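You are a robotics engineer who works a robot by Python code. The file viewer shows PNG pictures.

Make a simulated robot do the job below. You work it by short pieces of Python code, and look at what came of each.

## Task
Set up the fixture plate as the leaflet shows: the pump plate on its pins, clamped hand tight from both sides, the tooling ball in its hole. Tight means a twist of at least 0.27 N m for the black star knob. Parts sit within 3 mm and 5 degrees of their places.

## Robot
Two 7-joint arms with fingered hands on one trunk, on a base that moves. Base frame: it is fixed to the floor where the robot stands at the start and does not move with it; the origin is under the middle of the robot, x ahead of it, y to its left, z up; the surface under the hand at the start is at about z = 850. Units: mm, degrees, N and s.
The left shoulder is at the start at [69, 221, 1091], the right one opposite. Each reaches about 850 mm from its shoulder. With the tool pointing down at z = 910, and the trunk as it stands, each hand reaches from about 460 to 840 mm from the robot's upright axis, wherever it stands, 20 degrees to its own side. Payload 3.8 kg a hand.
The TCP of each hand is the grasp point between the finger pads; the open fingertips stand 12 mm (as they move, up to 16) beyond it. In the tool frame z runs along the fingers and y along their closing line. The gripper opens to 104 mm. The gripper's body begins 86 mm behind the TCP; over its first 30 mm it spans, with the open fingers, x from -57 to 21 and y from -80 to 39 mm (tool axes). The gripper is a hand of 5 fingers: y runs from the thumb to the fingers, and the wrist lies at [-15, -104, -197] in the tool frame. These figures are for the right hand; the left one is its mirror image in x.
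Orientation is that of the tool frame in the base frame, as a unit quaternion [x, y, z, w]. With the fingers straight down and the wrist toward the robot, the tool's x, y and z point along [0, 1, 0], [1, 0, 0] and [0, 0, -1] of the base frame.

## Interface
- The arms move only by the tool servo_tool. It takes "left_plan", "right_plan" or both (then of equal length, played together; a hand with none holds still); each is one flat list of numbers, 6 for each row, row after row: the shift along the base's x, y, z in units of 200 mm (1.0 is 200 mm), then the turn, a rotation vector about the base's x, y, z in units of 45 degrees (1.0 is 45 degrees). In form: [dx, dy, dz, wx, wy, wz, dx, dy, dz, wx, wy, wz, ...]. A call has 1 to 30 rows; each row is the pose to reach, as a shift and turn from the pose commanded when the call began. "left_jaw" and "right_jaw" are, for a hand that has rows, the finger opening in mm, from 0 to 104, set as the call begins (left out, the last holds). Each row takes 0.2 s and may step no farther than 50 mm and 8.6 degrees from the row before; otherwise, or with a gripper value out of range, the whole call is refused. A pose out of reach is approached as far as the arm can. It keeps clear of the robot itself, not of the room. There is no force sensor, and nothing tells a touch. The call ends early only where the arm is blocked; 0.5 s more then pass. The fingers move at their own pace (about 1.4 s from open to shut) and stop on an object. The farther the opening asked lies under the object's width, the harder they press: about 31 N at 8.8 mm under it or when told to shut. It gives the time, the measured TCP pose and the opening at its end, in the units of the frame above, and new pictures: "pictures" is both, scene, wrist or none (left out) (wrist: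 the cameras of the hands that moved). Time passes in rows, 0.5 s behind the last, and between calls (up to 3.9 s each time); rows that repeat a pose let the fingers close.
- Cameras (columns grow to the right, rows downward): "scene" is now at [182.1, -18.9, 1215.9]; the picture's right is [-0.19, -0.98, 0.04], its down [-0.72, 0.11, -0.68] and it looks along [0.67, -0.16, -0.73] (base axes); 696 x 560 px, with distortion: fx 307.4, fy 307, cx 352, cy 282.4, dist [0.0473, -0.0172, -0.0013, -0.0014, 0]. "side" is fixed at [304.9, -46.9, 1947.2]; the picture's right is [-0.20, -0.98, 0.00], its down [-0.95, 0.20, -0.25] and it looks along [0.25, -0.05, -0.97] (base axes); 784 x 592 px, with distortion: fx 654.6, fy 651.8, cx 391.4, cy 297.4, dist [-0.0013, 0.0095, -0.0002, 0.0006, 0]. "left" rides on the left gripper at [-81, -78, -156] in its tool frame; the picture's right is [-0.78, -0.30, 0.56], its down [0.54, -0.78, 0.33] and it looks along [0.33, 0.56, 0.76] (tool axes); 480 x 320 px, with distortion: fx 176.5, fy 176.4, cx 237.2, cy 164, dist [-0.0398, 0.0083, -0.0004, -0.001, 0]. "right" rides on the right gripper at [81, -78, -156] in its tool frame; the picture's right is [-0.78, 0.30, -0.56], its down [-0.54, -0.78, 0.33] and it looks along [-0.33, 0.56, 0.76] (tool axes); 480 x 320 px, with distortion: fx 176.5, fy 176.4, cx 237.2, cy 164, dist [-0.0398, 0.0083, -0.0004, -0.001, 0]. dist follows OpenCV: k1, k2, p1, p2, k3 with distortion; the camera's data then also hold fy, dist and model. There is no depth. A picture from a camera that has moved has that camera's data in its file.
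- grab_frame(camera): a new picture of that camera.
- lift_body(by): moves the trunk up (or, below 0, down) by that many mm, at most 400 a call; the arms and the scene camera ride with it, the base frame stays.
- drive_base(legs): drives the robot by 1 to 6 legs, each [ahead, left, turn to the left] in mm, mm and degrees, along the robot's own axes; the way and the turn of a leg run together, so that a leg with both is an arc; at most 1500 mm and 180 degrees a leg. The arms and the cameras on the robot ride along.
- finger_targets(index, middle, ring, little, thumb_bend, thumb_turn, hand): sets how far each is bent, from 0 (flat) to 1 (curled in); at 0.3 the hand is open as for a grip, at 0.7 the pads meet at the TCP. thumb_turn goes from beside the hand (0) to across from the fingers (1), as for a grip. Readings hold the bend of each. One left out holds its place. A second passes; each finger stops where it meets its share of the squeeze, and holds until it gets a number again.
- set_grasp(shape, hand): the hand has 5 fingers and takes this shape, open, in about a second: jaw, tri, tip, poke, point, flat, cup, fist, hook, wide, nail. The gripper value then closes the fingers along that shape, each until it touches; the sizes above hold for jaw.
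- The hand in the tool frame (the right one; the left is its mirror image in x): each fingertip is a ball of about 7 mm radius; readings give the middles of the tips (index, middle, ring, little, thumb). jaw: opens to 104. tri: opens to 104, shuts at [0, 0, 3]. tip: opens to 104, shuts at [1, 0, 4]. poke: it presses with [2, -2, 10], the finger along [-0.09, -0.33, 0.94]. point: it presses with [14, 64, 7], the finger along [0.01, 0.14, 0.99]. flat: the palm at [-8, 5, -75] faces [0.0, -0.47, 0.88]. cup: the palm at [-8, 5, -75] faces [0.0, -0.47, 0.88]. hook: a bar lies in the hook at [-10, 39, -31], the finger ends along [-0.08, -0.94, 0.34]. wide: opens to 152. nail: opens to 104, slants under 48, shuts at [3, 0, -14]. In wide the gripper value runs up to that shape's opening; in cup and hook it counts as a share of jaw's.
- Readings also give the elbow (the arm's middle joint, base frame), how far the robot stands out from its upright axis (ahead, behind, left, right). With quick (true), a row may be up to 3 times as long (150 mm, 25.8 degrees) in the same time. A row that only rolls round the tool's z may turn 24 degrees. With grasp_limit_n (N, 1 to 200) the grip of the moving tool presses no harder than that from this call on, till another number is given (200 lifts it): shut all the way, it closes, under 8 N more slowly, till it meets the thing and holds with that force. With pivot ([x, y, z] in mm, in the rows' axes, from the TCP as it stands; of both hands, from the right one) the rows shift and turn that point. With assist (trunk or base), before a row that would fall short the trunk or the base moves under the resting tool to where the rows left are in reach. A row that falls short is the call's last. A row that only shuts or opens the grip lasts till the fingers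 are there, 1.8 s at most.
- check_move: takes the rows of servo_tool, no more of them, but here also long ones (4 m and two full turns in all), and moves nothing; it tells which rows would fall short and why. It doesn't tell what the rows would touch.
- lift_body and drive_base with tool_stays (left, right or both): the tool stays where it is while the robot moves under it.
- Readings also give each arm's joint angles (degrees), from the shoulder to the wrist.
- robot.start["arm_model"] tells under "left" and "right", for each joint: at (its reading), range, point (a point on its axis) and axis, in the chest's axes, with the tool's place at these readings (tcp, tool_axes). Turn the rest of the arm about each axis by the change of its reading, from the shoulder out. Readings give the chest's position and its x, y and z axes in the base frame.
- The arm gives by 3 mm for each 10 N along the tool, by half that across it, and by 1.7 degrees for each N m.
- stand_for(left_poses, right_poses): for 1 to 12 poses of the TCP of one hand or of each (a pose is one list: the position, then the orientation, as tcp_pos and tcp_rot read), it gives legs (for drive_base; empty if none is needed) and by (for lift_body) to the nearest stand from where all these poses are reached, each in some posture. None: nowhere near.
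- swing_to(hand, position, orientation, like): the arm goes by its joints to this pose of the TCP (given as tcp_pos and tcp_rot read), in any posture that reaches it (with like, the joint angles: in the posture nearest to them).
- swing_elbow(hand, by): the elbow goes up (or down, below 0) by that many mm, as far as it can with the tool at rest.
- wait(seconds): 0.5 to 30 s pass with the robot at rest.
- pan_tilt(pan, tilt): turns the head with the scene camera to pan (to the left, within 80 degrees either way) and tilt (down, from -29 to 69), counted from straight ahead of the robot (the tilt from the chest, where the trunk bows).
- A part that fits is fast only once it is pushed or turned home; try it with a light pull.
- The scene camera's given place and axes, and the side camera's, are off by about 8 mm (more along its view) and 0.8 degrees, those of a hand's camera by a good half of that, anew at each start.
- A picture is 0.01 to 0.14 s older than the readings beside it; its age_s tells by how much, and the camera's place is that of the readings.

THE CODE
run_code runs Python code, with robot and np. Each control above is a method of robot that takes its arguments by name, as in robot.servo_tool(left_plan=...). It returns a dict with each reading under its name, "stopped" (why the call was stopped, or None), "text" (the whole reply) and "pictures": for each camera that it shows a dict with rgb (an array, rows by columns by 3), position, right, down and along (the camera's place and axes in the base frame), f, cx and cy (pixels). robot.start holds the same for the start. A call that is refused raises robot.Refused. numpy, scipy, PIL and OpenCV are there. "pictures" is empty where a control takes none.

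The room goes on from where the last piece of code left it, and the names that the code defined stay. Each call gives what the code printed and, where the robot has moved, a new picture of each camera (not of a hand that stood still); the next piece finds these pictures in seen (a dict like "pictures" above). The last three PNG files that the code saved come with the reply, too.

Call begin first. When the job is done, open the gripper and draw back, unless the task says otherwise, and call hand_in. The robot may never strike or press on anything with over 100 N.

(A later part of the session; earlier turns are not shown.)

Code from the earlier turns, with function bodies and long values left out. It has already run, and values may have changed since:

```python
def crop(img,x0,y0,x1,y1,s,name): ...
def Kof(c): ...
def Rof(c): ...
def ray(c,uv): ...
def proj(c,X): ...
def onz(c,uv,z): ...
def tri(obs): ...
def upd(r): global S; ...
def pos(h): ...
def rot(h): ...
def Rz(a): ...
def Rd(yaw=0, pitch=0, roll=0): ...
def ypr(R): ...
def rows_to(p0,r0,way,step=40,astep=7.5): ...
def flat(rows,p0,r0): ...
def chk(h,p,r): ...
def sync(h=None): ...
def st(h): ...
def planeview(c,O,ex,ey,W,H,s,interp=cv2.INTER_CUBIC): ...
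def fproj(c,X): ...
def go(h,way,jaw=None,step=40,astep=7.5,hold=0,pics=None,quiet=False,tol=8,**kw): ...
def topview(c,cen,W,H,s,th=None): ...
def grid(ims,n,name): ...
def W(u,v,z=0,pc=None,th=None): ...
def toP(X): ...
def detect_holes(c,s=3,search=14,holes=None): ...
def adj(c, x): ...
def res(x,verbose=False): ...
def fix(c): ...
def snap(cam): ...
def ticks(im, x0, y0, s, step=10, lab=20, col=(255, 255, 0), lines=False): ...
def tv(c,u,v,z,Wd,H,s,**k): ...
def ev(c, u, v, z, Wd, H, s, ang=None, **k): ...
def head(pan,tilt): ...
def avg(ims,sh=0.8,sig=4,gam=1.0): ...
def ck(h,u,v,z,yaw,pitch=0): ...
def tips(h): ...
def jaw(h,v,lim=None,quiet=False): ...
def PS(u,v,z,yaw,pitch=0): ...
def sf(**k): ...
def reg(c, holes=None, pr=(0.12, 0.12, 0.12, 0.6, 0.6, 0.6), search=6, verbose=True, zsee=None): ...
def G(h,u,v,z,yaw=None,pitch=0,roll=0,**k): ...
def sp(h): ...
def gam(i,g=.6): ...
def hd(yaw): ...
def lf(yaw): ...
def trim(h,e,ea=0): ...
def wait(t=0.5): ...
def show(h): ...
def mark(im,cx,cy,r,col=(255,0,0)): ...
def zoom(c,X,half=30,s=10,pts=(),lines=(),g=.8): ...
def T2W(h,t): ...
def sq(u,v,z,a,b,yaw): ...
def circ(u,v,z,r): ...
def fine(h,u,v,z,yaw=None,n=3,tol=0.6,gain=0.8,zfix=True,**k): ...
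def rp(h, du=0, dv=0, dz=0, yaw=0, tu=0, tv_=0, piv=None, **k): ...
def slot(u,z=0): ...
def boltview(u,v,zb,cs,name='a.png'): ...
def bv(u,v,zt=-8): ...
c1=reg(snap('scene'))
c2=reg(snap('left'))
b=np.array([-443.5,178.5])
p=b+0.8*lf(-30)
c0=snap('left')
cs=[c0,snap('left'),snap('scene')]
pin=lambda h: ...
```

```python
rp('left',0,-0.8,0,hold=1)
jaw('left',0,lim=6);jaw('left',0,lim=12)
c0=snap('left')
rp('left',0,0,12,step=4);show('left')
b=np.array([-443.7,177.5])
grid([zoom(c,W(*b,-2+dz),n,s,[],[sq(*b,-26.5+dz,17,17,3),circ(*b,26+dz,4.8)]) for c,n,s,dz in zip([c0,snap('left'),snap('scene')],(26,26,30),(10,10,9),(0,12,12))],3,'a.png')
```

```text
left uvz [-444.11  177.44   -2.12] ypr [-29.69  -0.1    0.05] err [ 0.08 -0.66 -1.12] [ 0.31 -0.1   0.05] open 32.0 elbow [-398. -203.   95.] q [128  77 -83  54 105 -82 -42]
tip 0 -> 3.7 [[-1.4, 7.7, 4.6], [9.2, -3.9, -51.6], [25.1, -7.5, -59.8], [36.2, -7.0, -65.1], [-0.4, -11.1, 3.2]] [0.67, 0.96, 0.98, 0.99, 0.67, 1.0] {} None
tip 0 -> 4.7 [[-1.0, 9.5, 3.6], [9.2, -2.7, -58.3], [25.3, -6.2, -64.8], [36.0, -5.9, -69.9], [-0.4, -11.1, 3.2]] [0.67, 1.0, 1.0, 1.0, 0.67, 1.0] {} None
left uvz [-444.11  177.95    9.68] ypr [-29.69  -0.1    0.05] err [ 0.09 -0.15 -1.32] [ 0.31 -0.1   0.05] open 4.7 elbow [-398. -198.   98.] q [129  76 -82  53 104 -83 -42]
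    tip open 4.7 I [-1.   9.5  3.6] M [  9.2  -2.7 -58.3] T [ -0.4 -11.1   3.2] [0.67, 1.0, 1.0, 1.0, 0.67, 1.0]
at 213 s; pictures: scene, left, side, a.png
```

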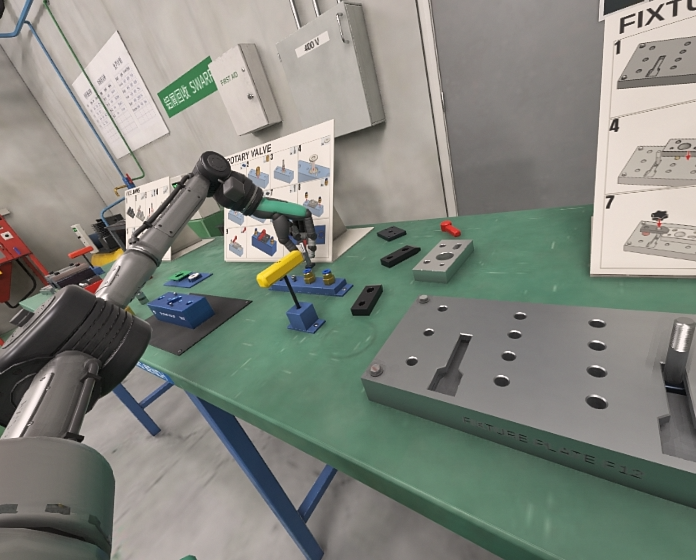

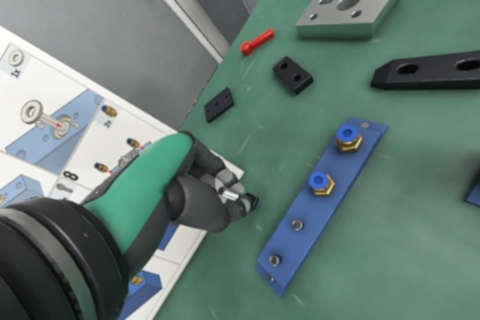

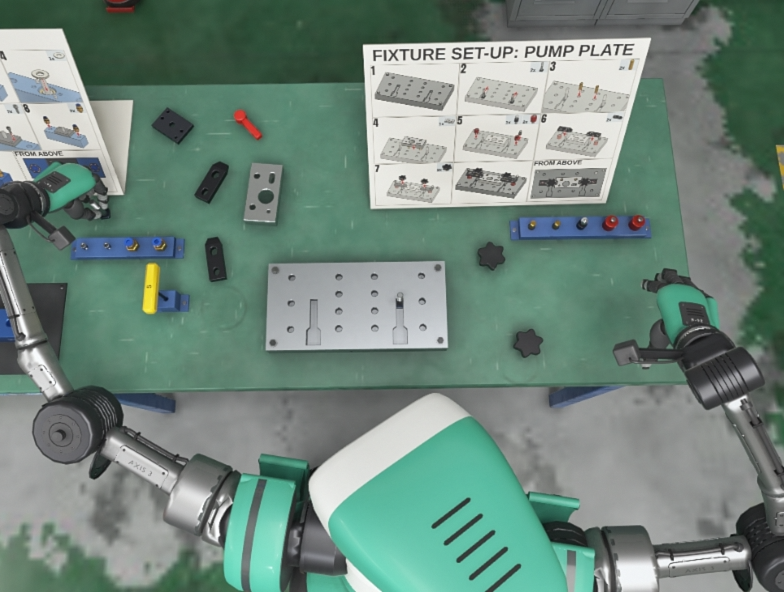

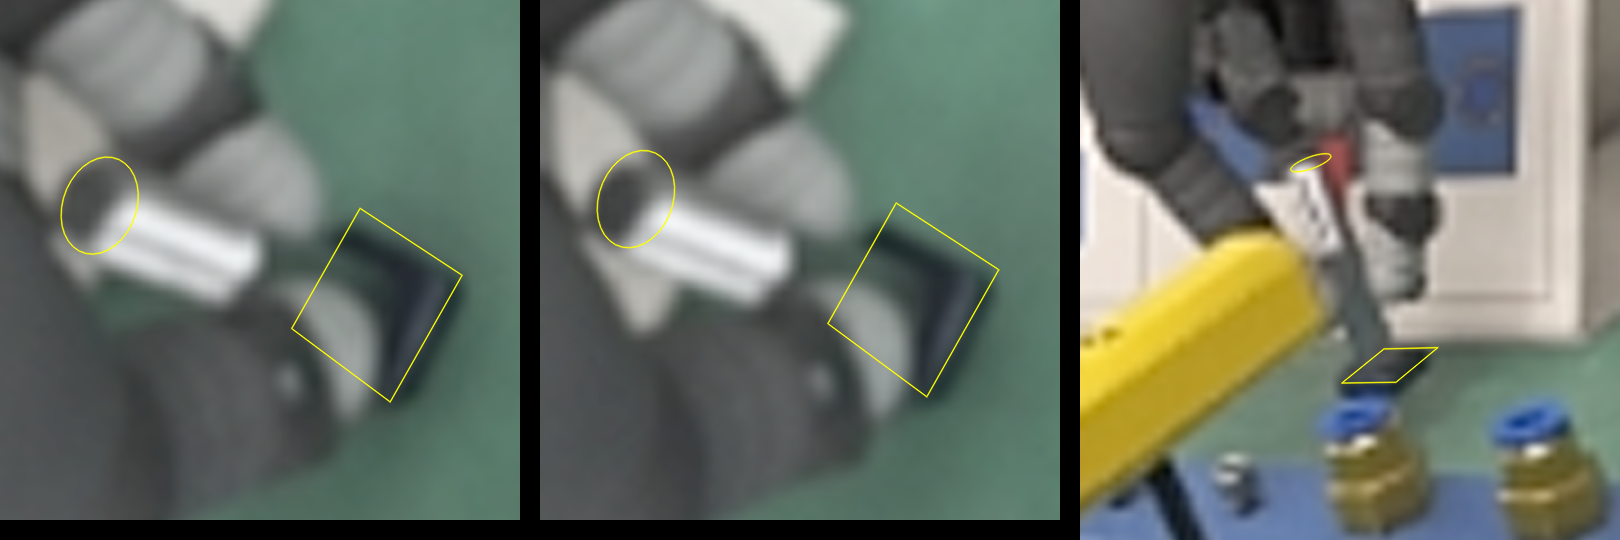

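```python
G('left',-440,170,140,step=20)
upd(robot.pan_tilt(pan=25,tilt=18))
G('left',-150,150,140,-30,step=30)
G('left',-72,-30,80,-33,step=30)
fine('left',-72,-53,38,-33,step=12)
c1=reg(snap('scene'));c2=reg(snap('left'))
def bv2(u,v,zt,cs):
    return [zoom(k,W(u,v,zt+22),*((45,8) if k['cam']=='scene' else (26,14)),[],[slot(np.sign(u)*72),sq(u,v,zt,17,17,0),circ(u,v,zt+52.5,4.8)]) for k in cs]
grid(bv2(-72,-53,13.5,[c1,c2]),2,'a.png');show('left')
```

```text
left uvz [-440.16  170.45  139.18] ypr [-29.95  -0.06   0.15] err [-0.16  0.45 -0.82] [ 0.05 -0.06  0.15] open 4.7 elbow [-341. -149.  174.] q [ 147   57  -77   25   90 -100  -47]
left uvz [-150.12  149.4   138.48] ypr [-29.74  -0.06   0.15] err [-0.12 -0.6  -1.52] [ 0.26 -0.06  0.15] open 5.5 elbow [-365. -158.  145.] q [143  62 -82  88  98 -87   8]
left uvz [-70.65 -29.33  79.18] ypr [-32.72  -0.11   0.05] err [ 1.35  0.67 -0.82] [ 0.28 -0.11  0.05] open 4.1 elbow [-409. -218.  117.] q [145  78 -77 132 104 -86  35]
left uvz [-70.87 -52.06  37.88] ypr [-32.72  -0.21   0.09] err [ 1.13  0.94 -0.12] [ 0.28 -0.21  0.09] open 3.5 elbow [-419. -241.   99.] q [142  84 -78 141 102 -83  38]
left uvz [-72.43 -52.45  37.88] ypr [-32.72  -0.21   0.09] err [-0.43  0.55 -0.12] [ 0.28 -0.21  0.09] open 3.5 elbow [-418. -244.   96.] q [142  85 -78 141 102 -83  37]
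reg scene 12 rms 0.04 plate seen off by [ 0.03 -0.05] cam shift [0.48 0.07 0.25]
reg left 11 rms 0.1 plate seen off by [-2.71 -0.84] cam shift [-0.47 -1.28  1.31]
    tip open 3.5 I [-0.9  8.   3.7] M [  9.   -3.2 -58.9] T [ -0.4 -11.1   3.2] [0.67, 1.0, 1.0, 1.0, 0.67, 1.0]
at 223 s; pictures: scene, left, side, a.png
```

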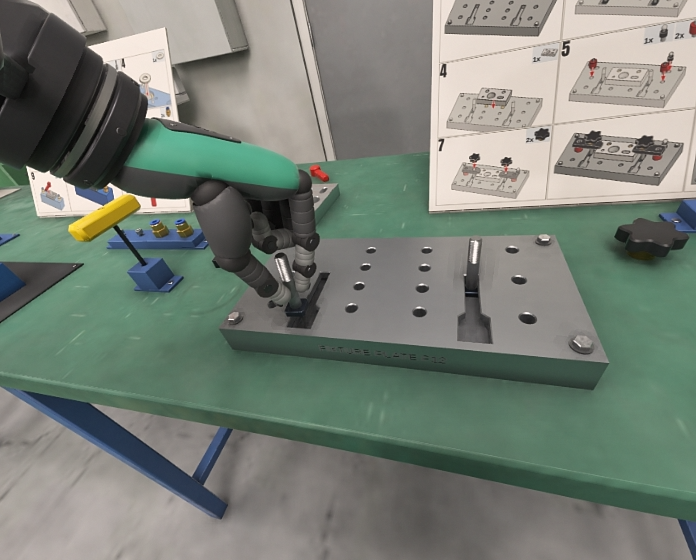

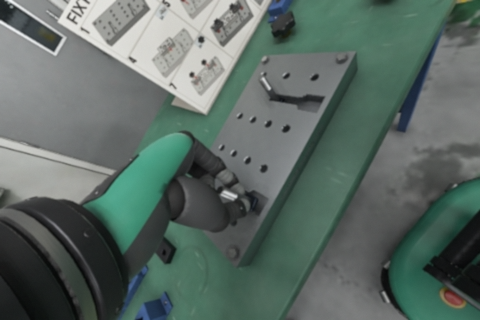

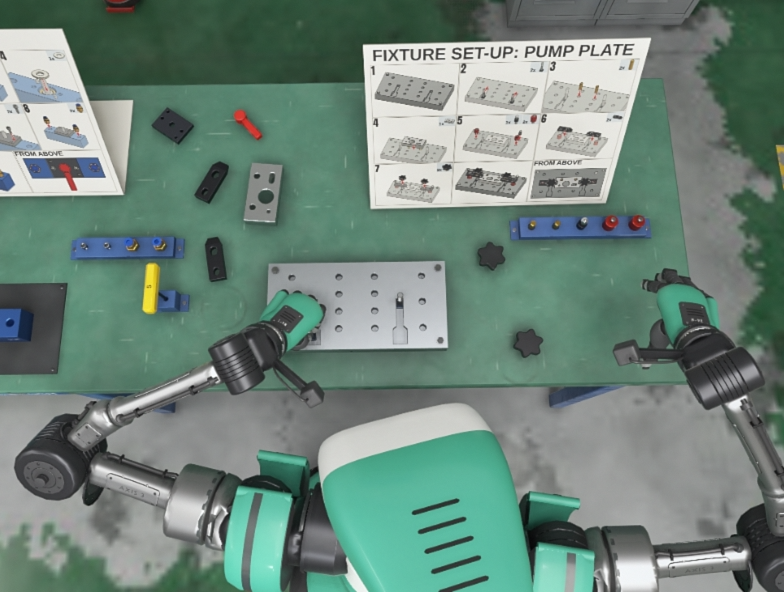

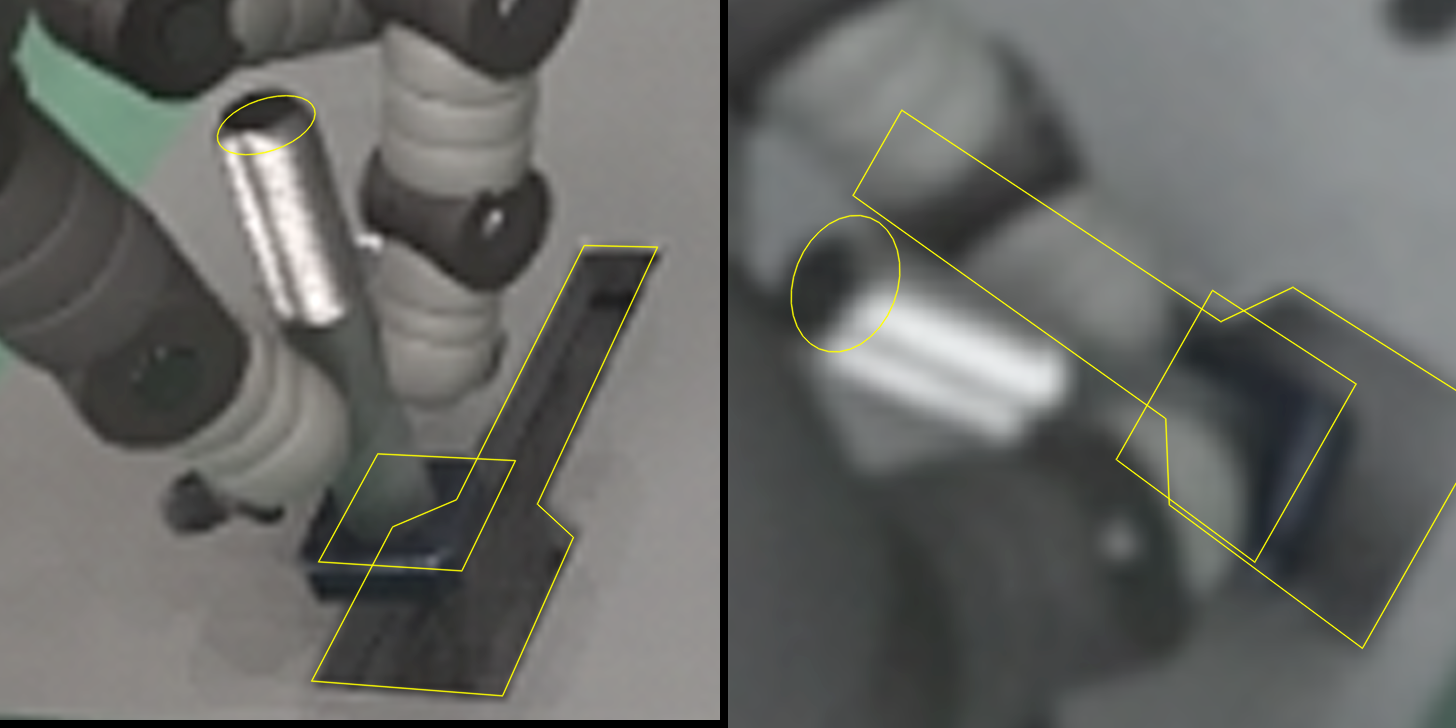

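```python
rp('left',1.0,-1,-6,yaw=-6,tu=1.7,step=5)
rp('left',0,0,-14.6,step=3,hold=1);show('left')
ims=bv2(-72,-54,-7.5,[reg(snap('scene')),reg(snap('left'))])
grid(ims,2,'a.png')
```

```text
left uvz [-71.36 -53.78  32.98] ypr [-38.91   1.27  -1.2 ] err [-0.36  0.22  0.98] [0.1  0.27 0.17] open 3.5 elbow [-424. -259.   88.] q [140  88 -78 141 105 -78  29]
left uvz [-71.68 -55.87  16.78] ypr [-38.91   1.27  -1.2 ] err [-0.68 -1.87 -0.62] [0.1  0.27 0.17] open 3.5 elbow [-427. -264.   84.] q [138  90 -79 143 103 -76  29]
    tip open 3.5 I [-0.9  8.   3.7] M [  9.   -3.2 -58.9] T [ -0.4 -11.1   3.2] [0.67, 1.0, 1.0, 1.0, 0.67, 1.0]
reg scene 11 rms 0.06 plate seen off by [0.09 0.03] cam shift [0.36 0.09 0.51]
reg left 11 rms 0.18 plate seen off by [-0.68 -0.83] cam shift [ 0.38 -0.44 -0.22]
at 225 s; pictures: scene, left, side, a.png
```

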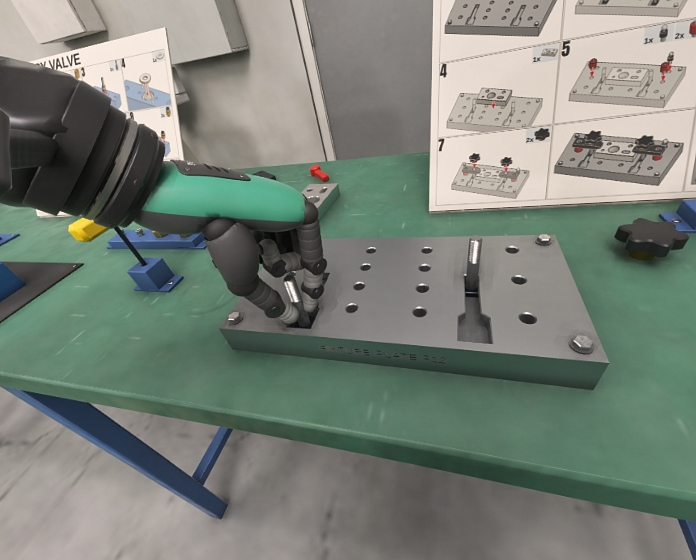

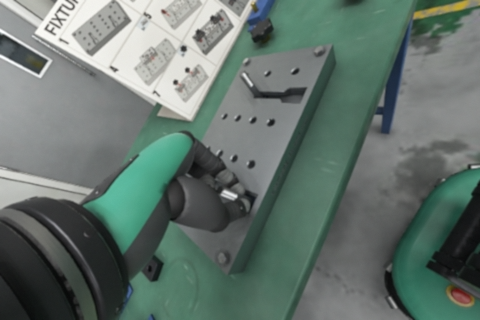

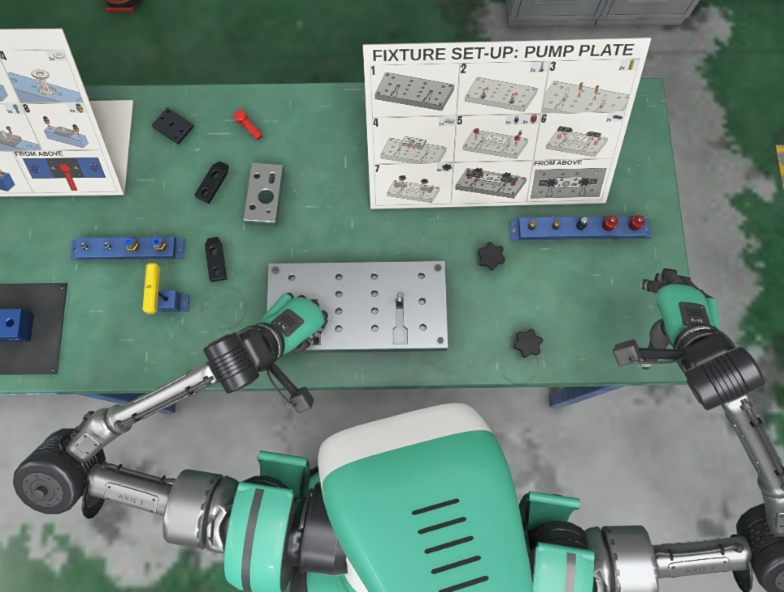

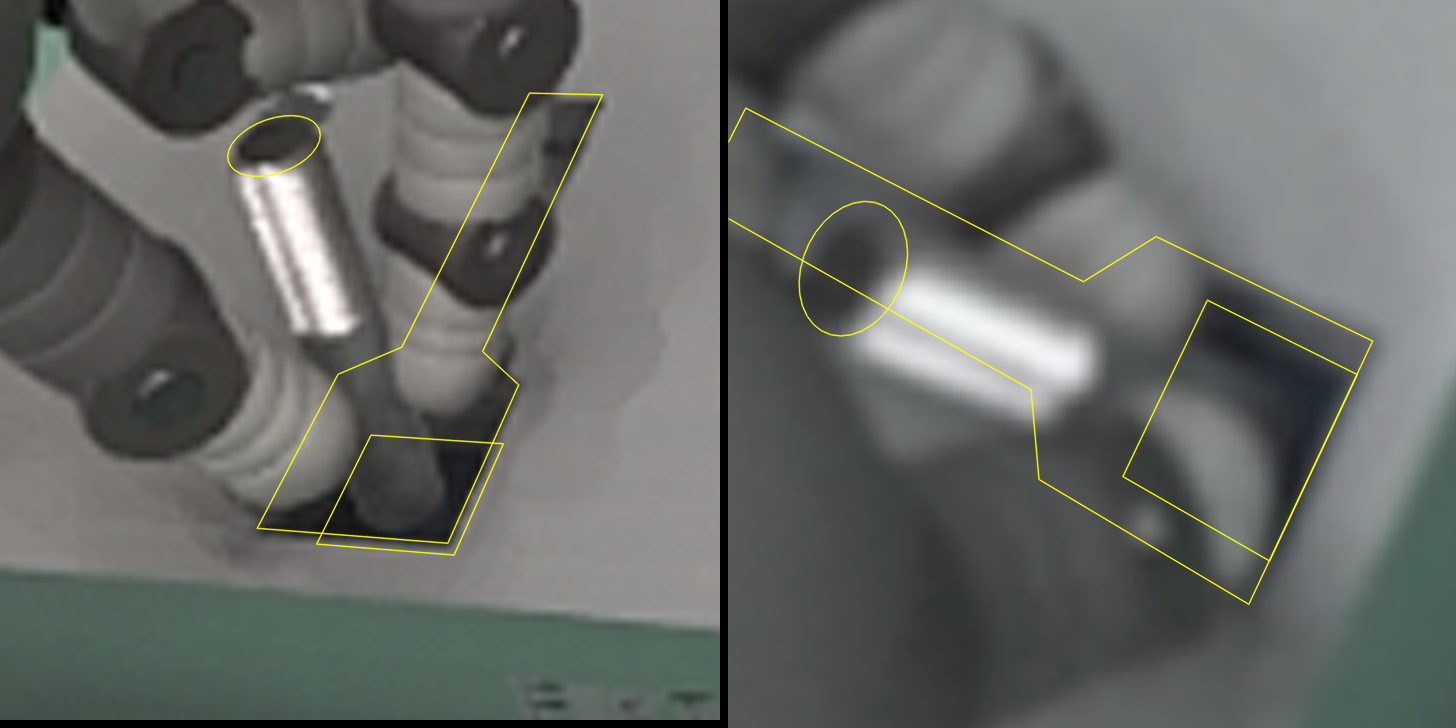

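```python
def bv(u,v,zt=-7.5):
    c=snap('scene');d=snap('left')
    return [zoom(k,W(u,v,14),n,s,[],[slot(np.sign(u)*72),sq(u,v,zt,17,17,0),circ(u,v,zt+52.3,4.8)]) for k,n,s in((c,34,6),(d,25,8))]
rp('left',0.4,0,-0.3)
ims=[];v=-54
for dv in(7,6,6):
    v+=dv;rp('left',0,dv,0,step=2.5,hold=1);show('left');ims.append(bv(-72,v))
grid([a for a,b in ims]+[b for a,b in ims],3,'a.png')
```

```text
left uvz [-71.66 -55.97  16.98] ypr [-38.91   1.27  -1.2 ] err [-1.06 -1.97 -0.12] [0.1  0.27 0.17] open 3.5 elbow [-427. -264.   84.] q [138  90 -79 143 103 -76  29]
left uvz [-71.58 -47.71  16.98] ypr [-38.91   1.27  -1.2 ] err [-0.98 -0.71 -0.12] [0.1  0.27 0.17] open 3.5 elbow [-424. -257.   86.] q [138  89 -79 142 102 -76  28]
    tip open 3.5 I [-0.9  8.   3.7] M [  9.   -3.2 -58.9] T [ -0.4 -11.1   3.2] [0.67, 1.0, 1.0, 1.0, 0.67, 1.0]
left uvz [-71.1  -40.5   17.38] ypr [-38.91   1.12  -1.27] err [-0.5   0.5   0.28] [0.11 0.12 0.11] open 3.5 elbow [-425. -252.   85.] q [137  88 -79 141 102 -76  28]
    tip open 3.5 I [-1.4  8.1  4.8] M [  9.   -3.2 -58.9] T [ -0.4 -11.1   3.2] [0.67, 1.0, 1.0, 1.0, 0.67, 1.0]
left uvz [-71.48 -37.42  17.28] ypr [-39.16   1.05  -1.12] err [-0.88 -2.42  0.18] [-0.15  0.06  0.26] open 4.7 elbow [-423. -253.   87.] q [137  88 -80 140 101 -76  28]
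    tip open 4.7 I [-1.   6.9  3.8] M [  9.   -3.2 -58.9] T [ -0.6 -12.3   2.4] [0.69, 1.0, 1.0, 1.0, 0.67, 1.0]
at 229 s; pictures: scene, left, side, a.png
```

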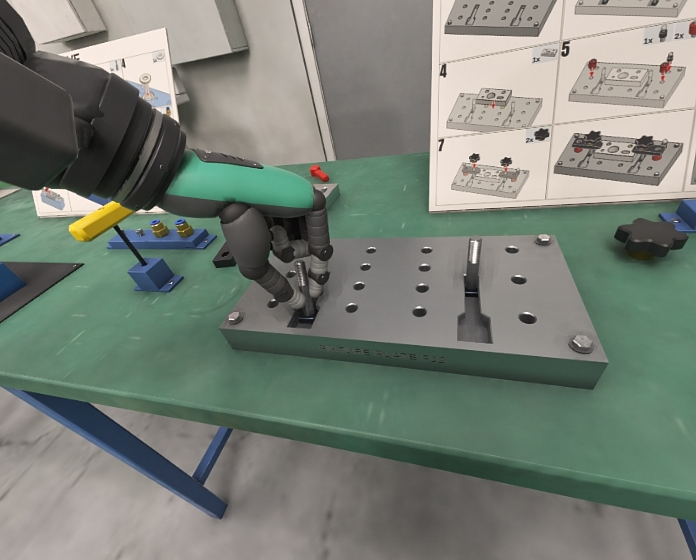

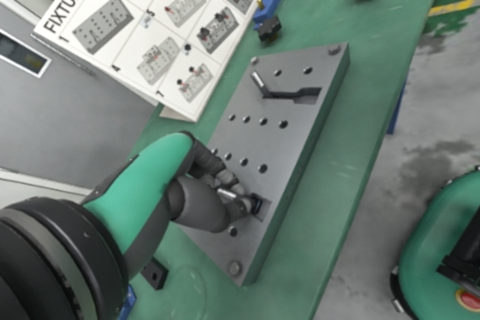

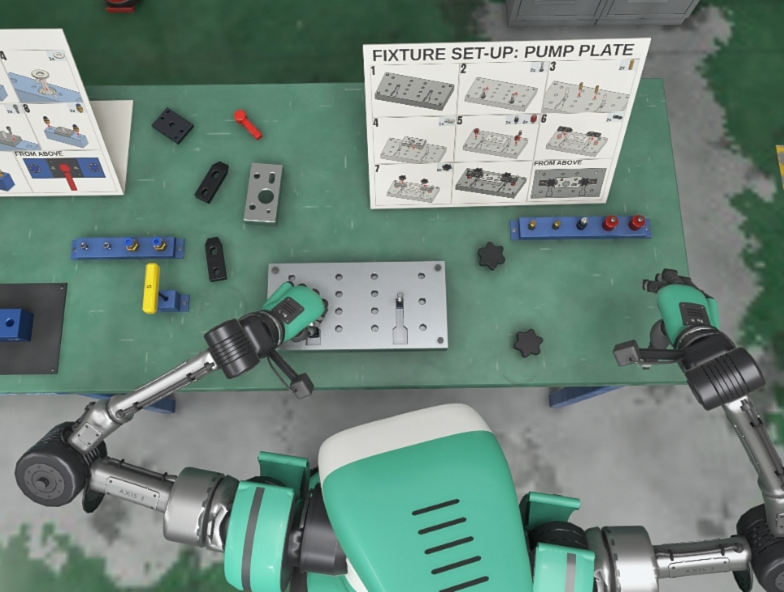

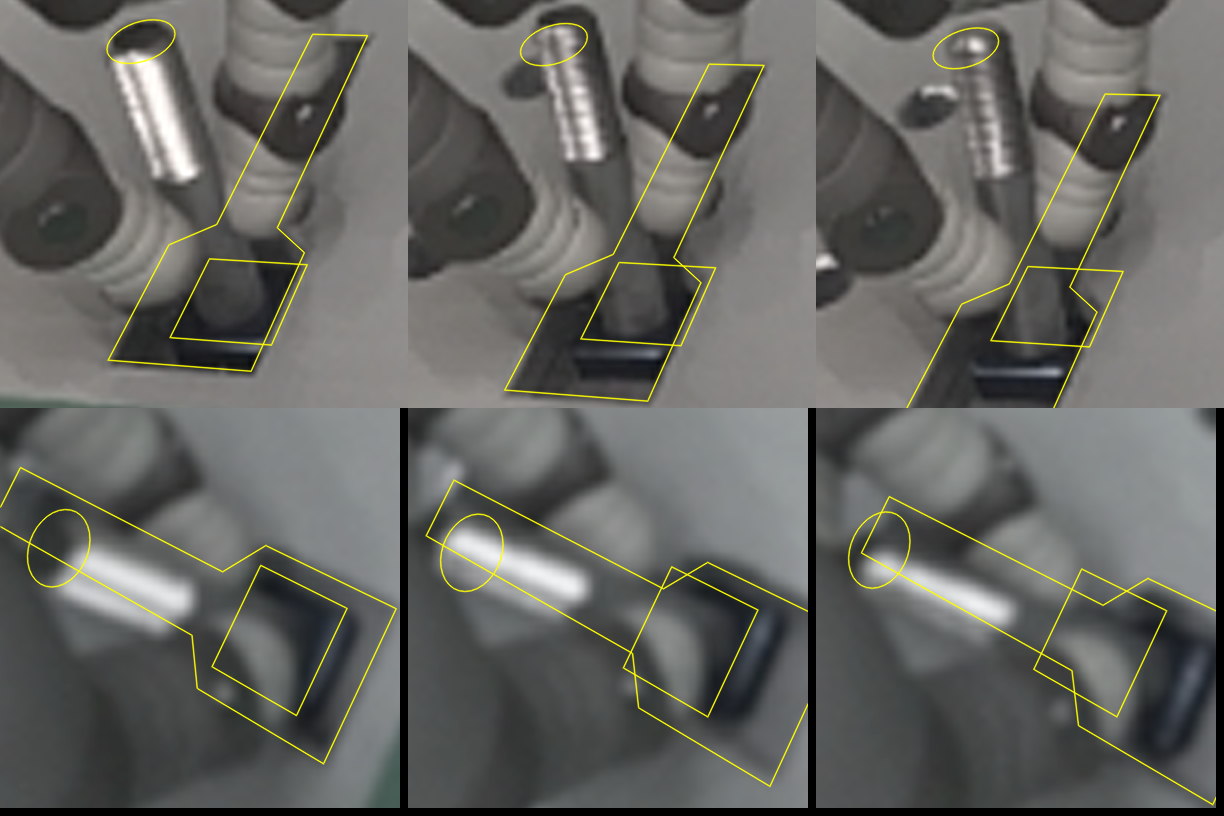

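```python
rp('left',0,-11,0,step=2.5,hold=1);show('left')
rp('left',0,0,-0.8,hold=1)
jaw('left',30);wait(0.5)
cs=[reg(snap('scene')),reg(snap('left'))]
grid(bv2(-72,-47,-8.5,cs),2,'a.png')
grid([gam(tv(c,-72,-47,-8.5,40,40,14),.5) for c in cs],2,'b.png')
```

```text
left uvz [-71.88 -46.65  17.58] ypr [-39.01   1.2   -1.05] err [-1.28 -0.65  0.48] [-0.    0.2   0.32] open 3.1 elbow [-425. -258.   83.] q [137  89 -79 142 102 -76  28]
    tip open 3.1 I [-0.4  7.7  3.4] M [  9.   -3.2 -58.9] T [ -0.6 -12.3   2.4] [0.68, 1.0, 1.0, 1.0, 0.68, 1.0]
left uvz [-72.   -46.57  17.48] ypr [-39.01   1.2   -1.05] err [-1.4  -0.57  1.18] [-0.    0.2   0.32] open 3.7 elbow [-425. -258.   83.] q [137  89 -79 142 102 -76  28]
tip 30 -> 27.0 [[-0.1, 21.2, 3.8], [7.6, -4.0, -47.3], [25.0, -7.5, -54.7], [36.4, -8.1, -61.4], [-0.2, -22.9, 3.3]] [0.57, 0.93, 0.95, 0.96, 0.6, 1.0] {} None
reg scene 13 rms 0.06 plate seen off by [0.06 0.27] cam shift [0.39 0.17 0.24]
reg left 10 rms 0.13 plate seen off by [ 0.57 -0.57] cam shift [0.07 0.83 1.16]
at 233 s; pictures: scene, left, side, a.png, b.png
```

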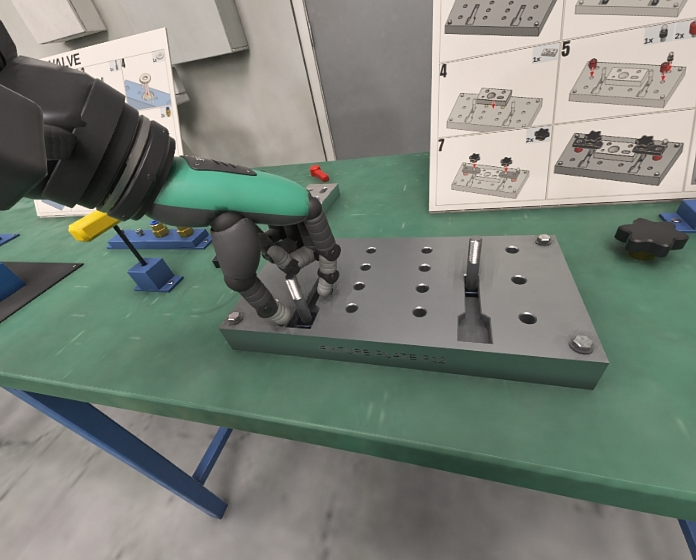

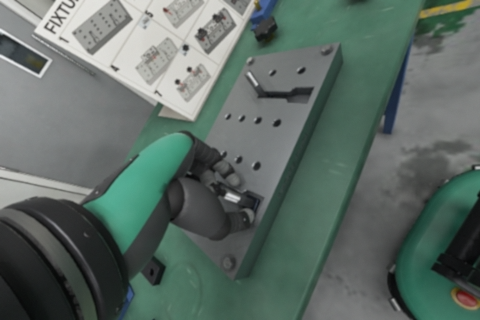

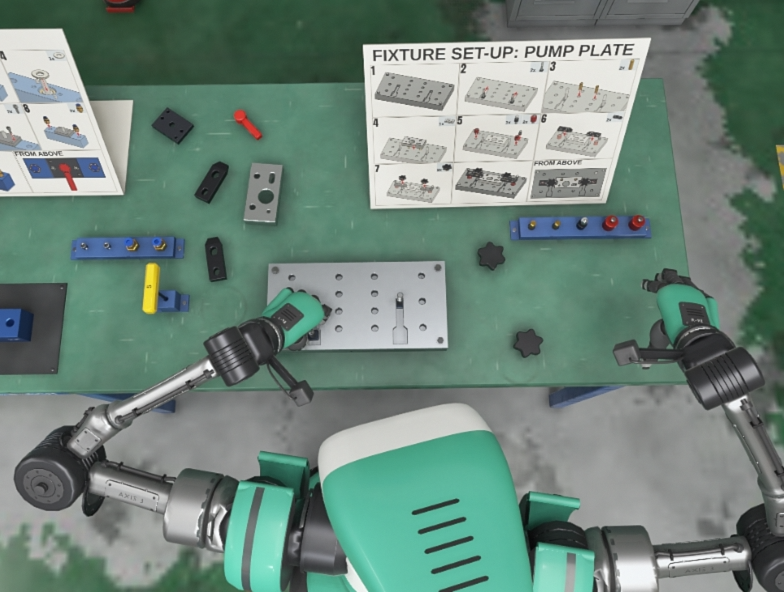

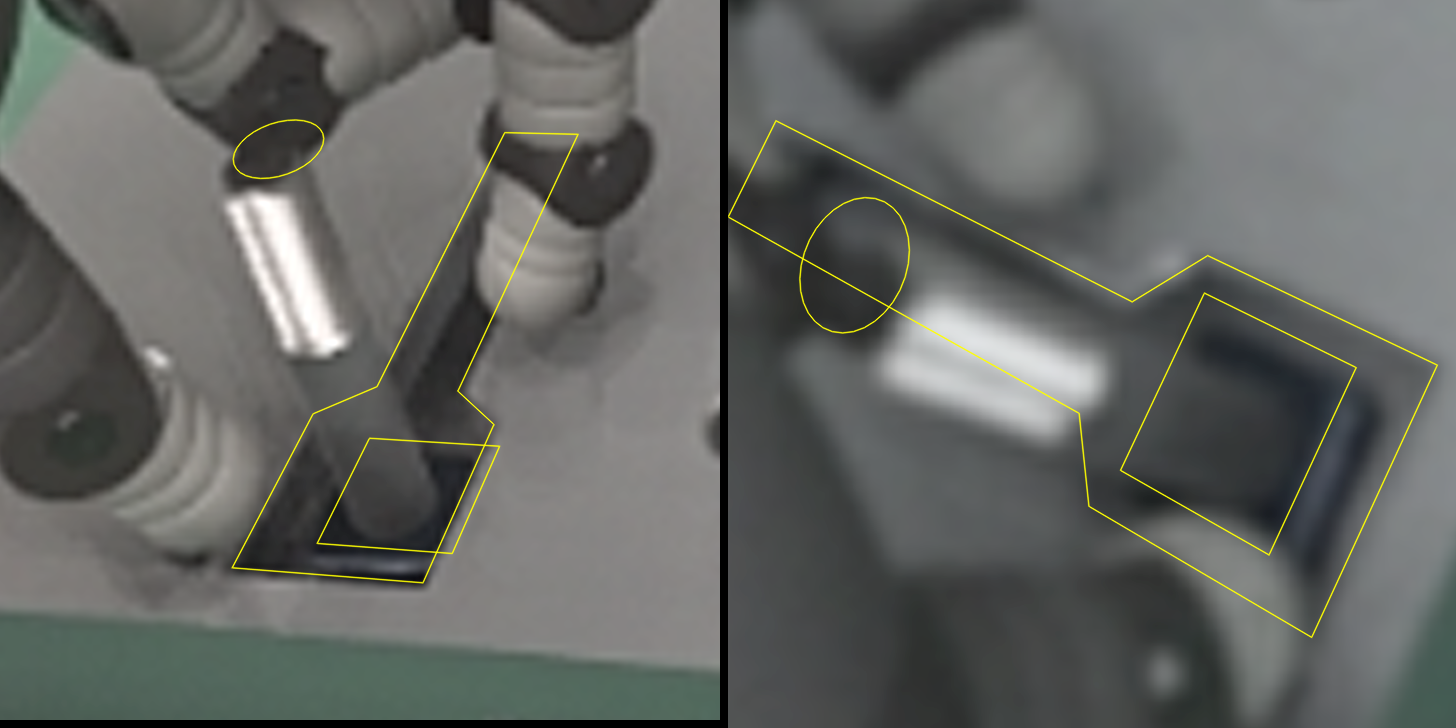

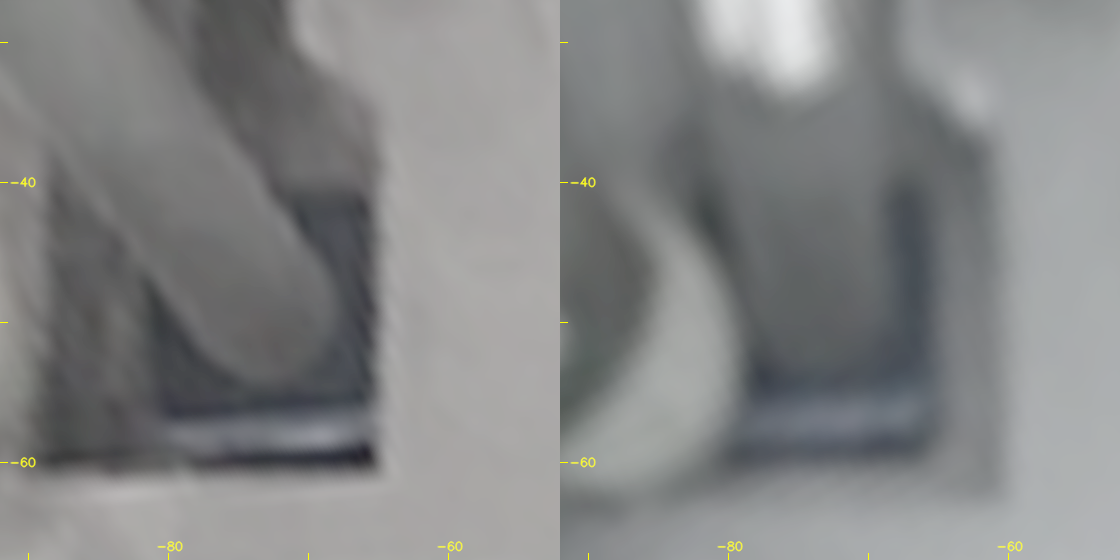

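```python
trim('left',[-1.0,-0.8,0.2])
b=np.array([-73.3,-49.7]);p=b+0.8*lf(-32)
G('left',*p,16,-32,step=5,hold=1)
jaw('left',0,lim=6);jaw('left',0,lim=12)
ims=[bv(*b,-8.5)]
rp('left',1.3,0,0.5,yaw=-1,tv_=2,tu=0.5,hold=1);ims.append(bv(-72,-49,-8))
v=-49.7
for dv in(5,4):
    v+=dv;rp('left',0,dv,0,step=2.5,hold=1);show('left');ims.append(bv(-72,v+0.7,-8))
grid([a for a,b in ims]+[b for a,b in ims],4,'a.png')
```

```text
left uvz [-72.83 -48.66  16.78] ypr [-32.     0.39   0.33] err [1.15 0.62 0.78] [0.   0.39 0.33] open 27.0 elbow [-424. -250.   86.] q [138  87 -78 144  98 -80  38]
tip 0 -> 4.6 [[-1.2, 9.3, 4.3], [8.2, -3.5, -52.4], [25.4, -6.8, -59.0], [36.0, -8.2, -66.2], [0.4, -11.2, 3.2]] [0.68, 0.96, 0.98, 0.99, 0.67, 1.0] {} None
tip 0 -> 2.7 [[-0.5, 8.7, 3.6], [7.5, -3.2, -58.4], [24.6, -6.6, -63.6], [37.0, -6.4, -70.0], [0.4, -11.2, 3.2]] [0.68, 1.0, 1.0, 1.0, 0.68, 1.0] {} None
left uvz [-71.56 -47.3   18.78] ypr [-32.51   1.01   0.31] err [1.12 1.98 2.28] [ 0.48 -0.95 -0.34] open 2.6 elbow [-424. -250.   86.] q [138  87 -77 144  98 -80  37]
left uvz [-72.85 -42.56  17.38] ypr [-32.51   0.96   0.21] err [-0.18  1.72  0.88] [ 0.48 -0.99 -0.45] open 2.9 elbow [-424. -247.   89.] q [137  87 -78 143  97 -79  37]
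    tip open 2.9 I [-0.5  8.7  3.6] M [  8.1  -1.6 -58.3] T [  0.4 -11.2   3.2] [0.67, 1.0, 1.0, 1.0, 0.68, 1.0]
left uvz [-73.44 -39.41  16.48] ypr [-32.61   0.96   0.21] err [-0.77  0.86 -0.02] [ 0.37 -0.99 -0.45] open 2.9 elbow [-419. -249.   92.] q [137  86 -78 142  97 -79  36]
    tip open 2.9 I [-0.5  8.7  3.6] M [  8.1  -1.6 -58.3] T [  0.4 -11.2   3.2] [0.67, 1.0, 1.0, 1.0, 0.68, 1.0]
at 238 s; pictures: scene, left, side, a.png
```

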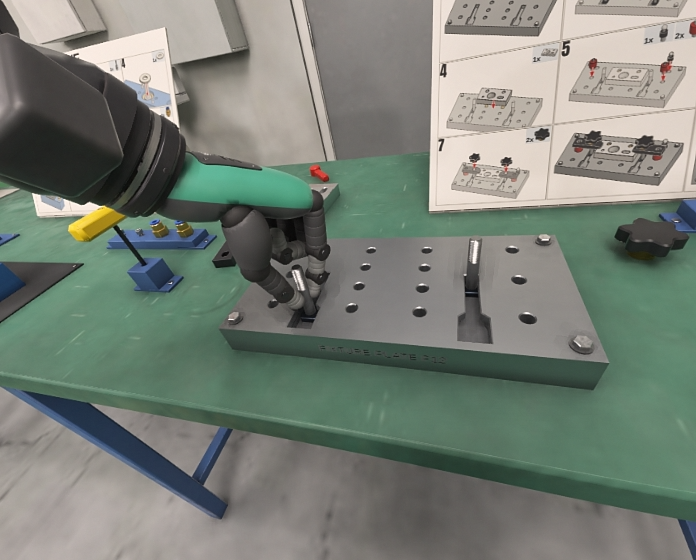

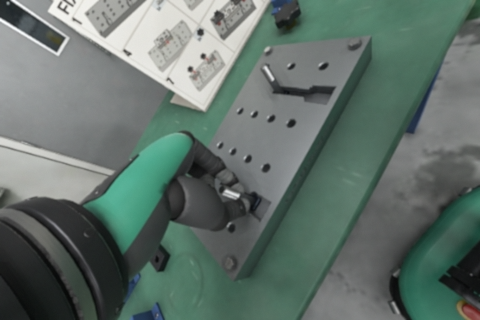

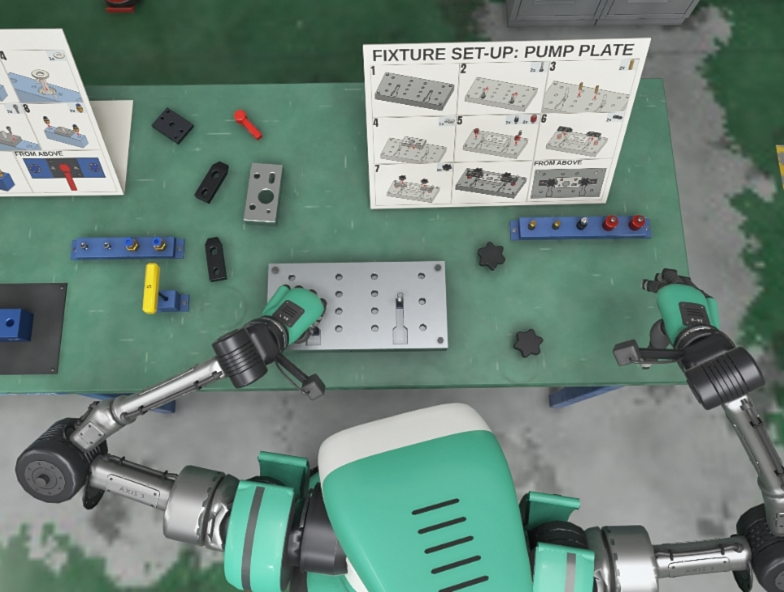

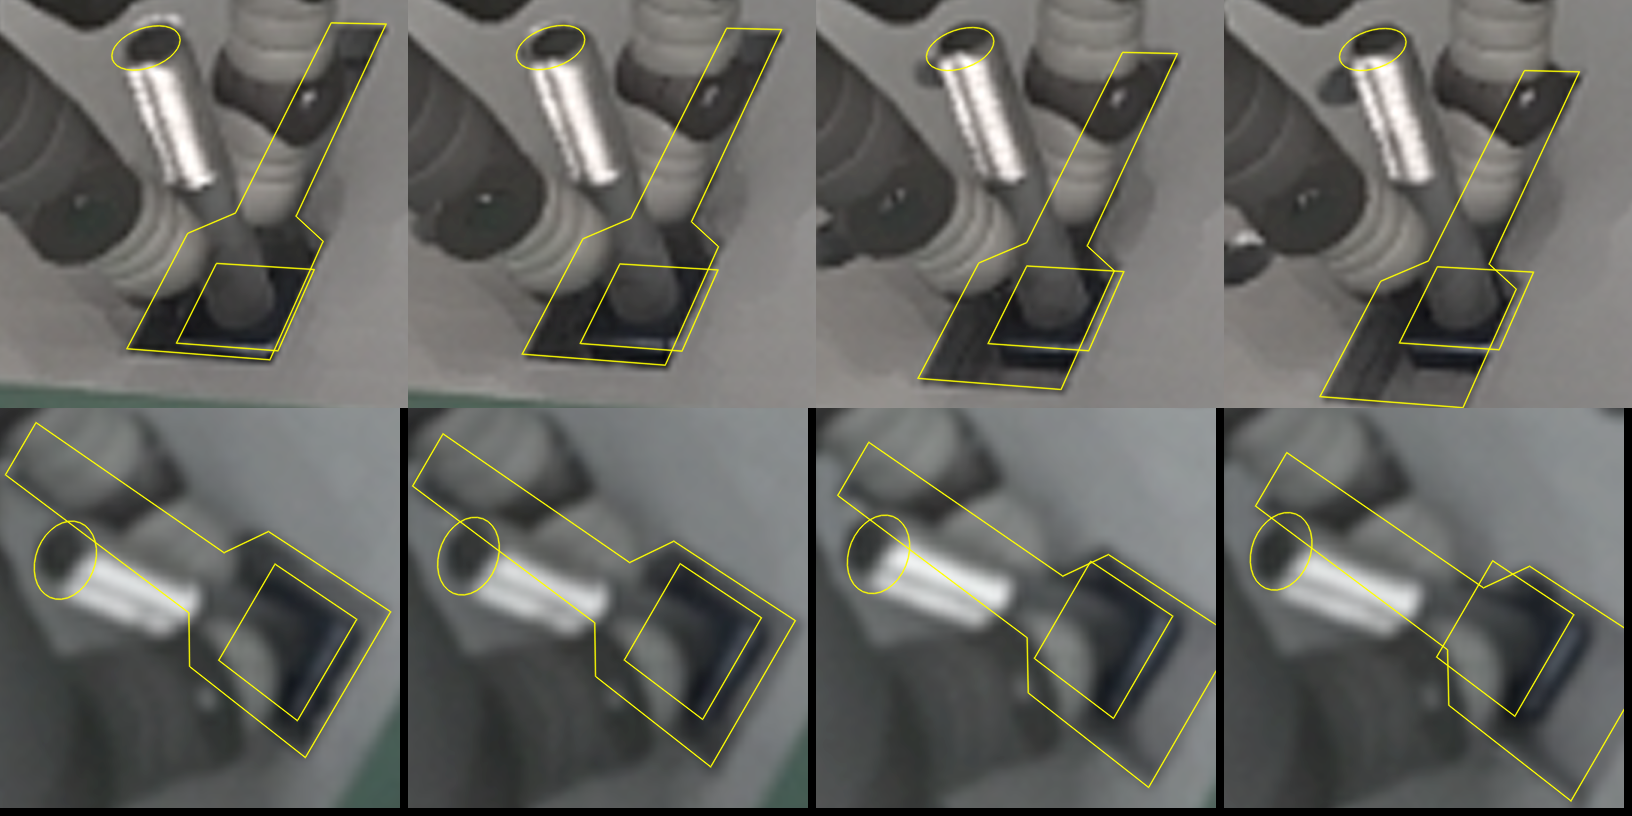

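```python
rp('left',0,0,0,yaw=1.5,tv_=1)
ims=[];v=-40
for dv in(6,8,10,10):
    v+=dv;rp('left',0,dv,0,step=2.5,hold=1);show('left');ims.append(bv(-72,v,-8))
    if tips('left')[4][1]<-12.2 and tips('left')[0][1]<7.5: print('resistance');break
grid([a for a,b in ims]+[b for a,b in ims],len(ims),'a.png')
```

```text
left uvz [-73.25 -39.89  16.48] ypr [-31.21   1.85   1.05] err [-0.57  0.39 -0.02] [ 0.26 -0.95 -0.13] open 2.9 elbow [-419. -249.   92.] q [137  86 -78 143  96 -79  38]
left uvz [-71.97 -32.63  18.18] ypr [-31.32   1.7    1.  ] err [0.71 1.65 1.68] [ 0.15 -1.1  -0.19] open 2.9 elbow [-418. -245.   89.] q [136  86 -78 142  95 -79  38]
    tip open 2.9 I [-0.5  8.7  3.6] M [  8.1  -1.6 -58.3] T [ -0.5 -11.3   3. ] [0.68, 1.0, 1.0, 1.0, 0.68, 1.0]
left uvz [-72.97 -25.08  16.98] ypr [-31.32   1.7    1.  ] err [-0.3   1.19  0.48] [ 0.15 -1.1  -0.19] open 2.9 elbow [-420. -241.   91.] q [136  85 -78 141  94 -79  37]
    tip open 2.9 I [-0.5  8.7  3.6] M [  8.1  -1.6 -58.3] T [ -0.5 -11.3   3. ] [0.68, 1.0, 1.0, 1.0, 0.68, 1.0]
left uvz [-73.07 -14.82  17.38] ypr [-31.32   1.75   1.1 ] err [-0.39  1.45  0.88] [ 0.16 -1.05 -0.08] open 2.5 elbow [-418. -239.   93.] q [135  84 -80 139  93 -78  36]
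    tip open 2.5 I [-0.5  8.7  3.6] M [  8.1  -1.6 -58.3] T [ -0.5 -11.3   3. ] [0.68, 1.0, 1.0, 1.0, 0.68, 1.0]
left uvz [-73.42  -3.7   16.78] ypr [-31.22   1.81   0.95] err [-0.74  2.58  0.28] [ 0.26 -1.   -0.24] open 2.5 elbow [-416. -230.   98.] q [135  83 -80 138  92 -77  36]
    tip open 2.5 I [-0.5  8.7  3.6] M [  8.1  -1.6 -58.3] T [ -0.5 -11.3   3. ] [0.68, 1.0, 1.0, 1.0, 0.68, 1.0]
at 244 s; pictures: scene, left, side, a.png
```

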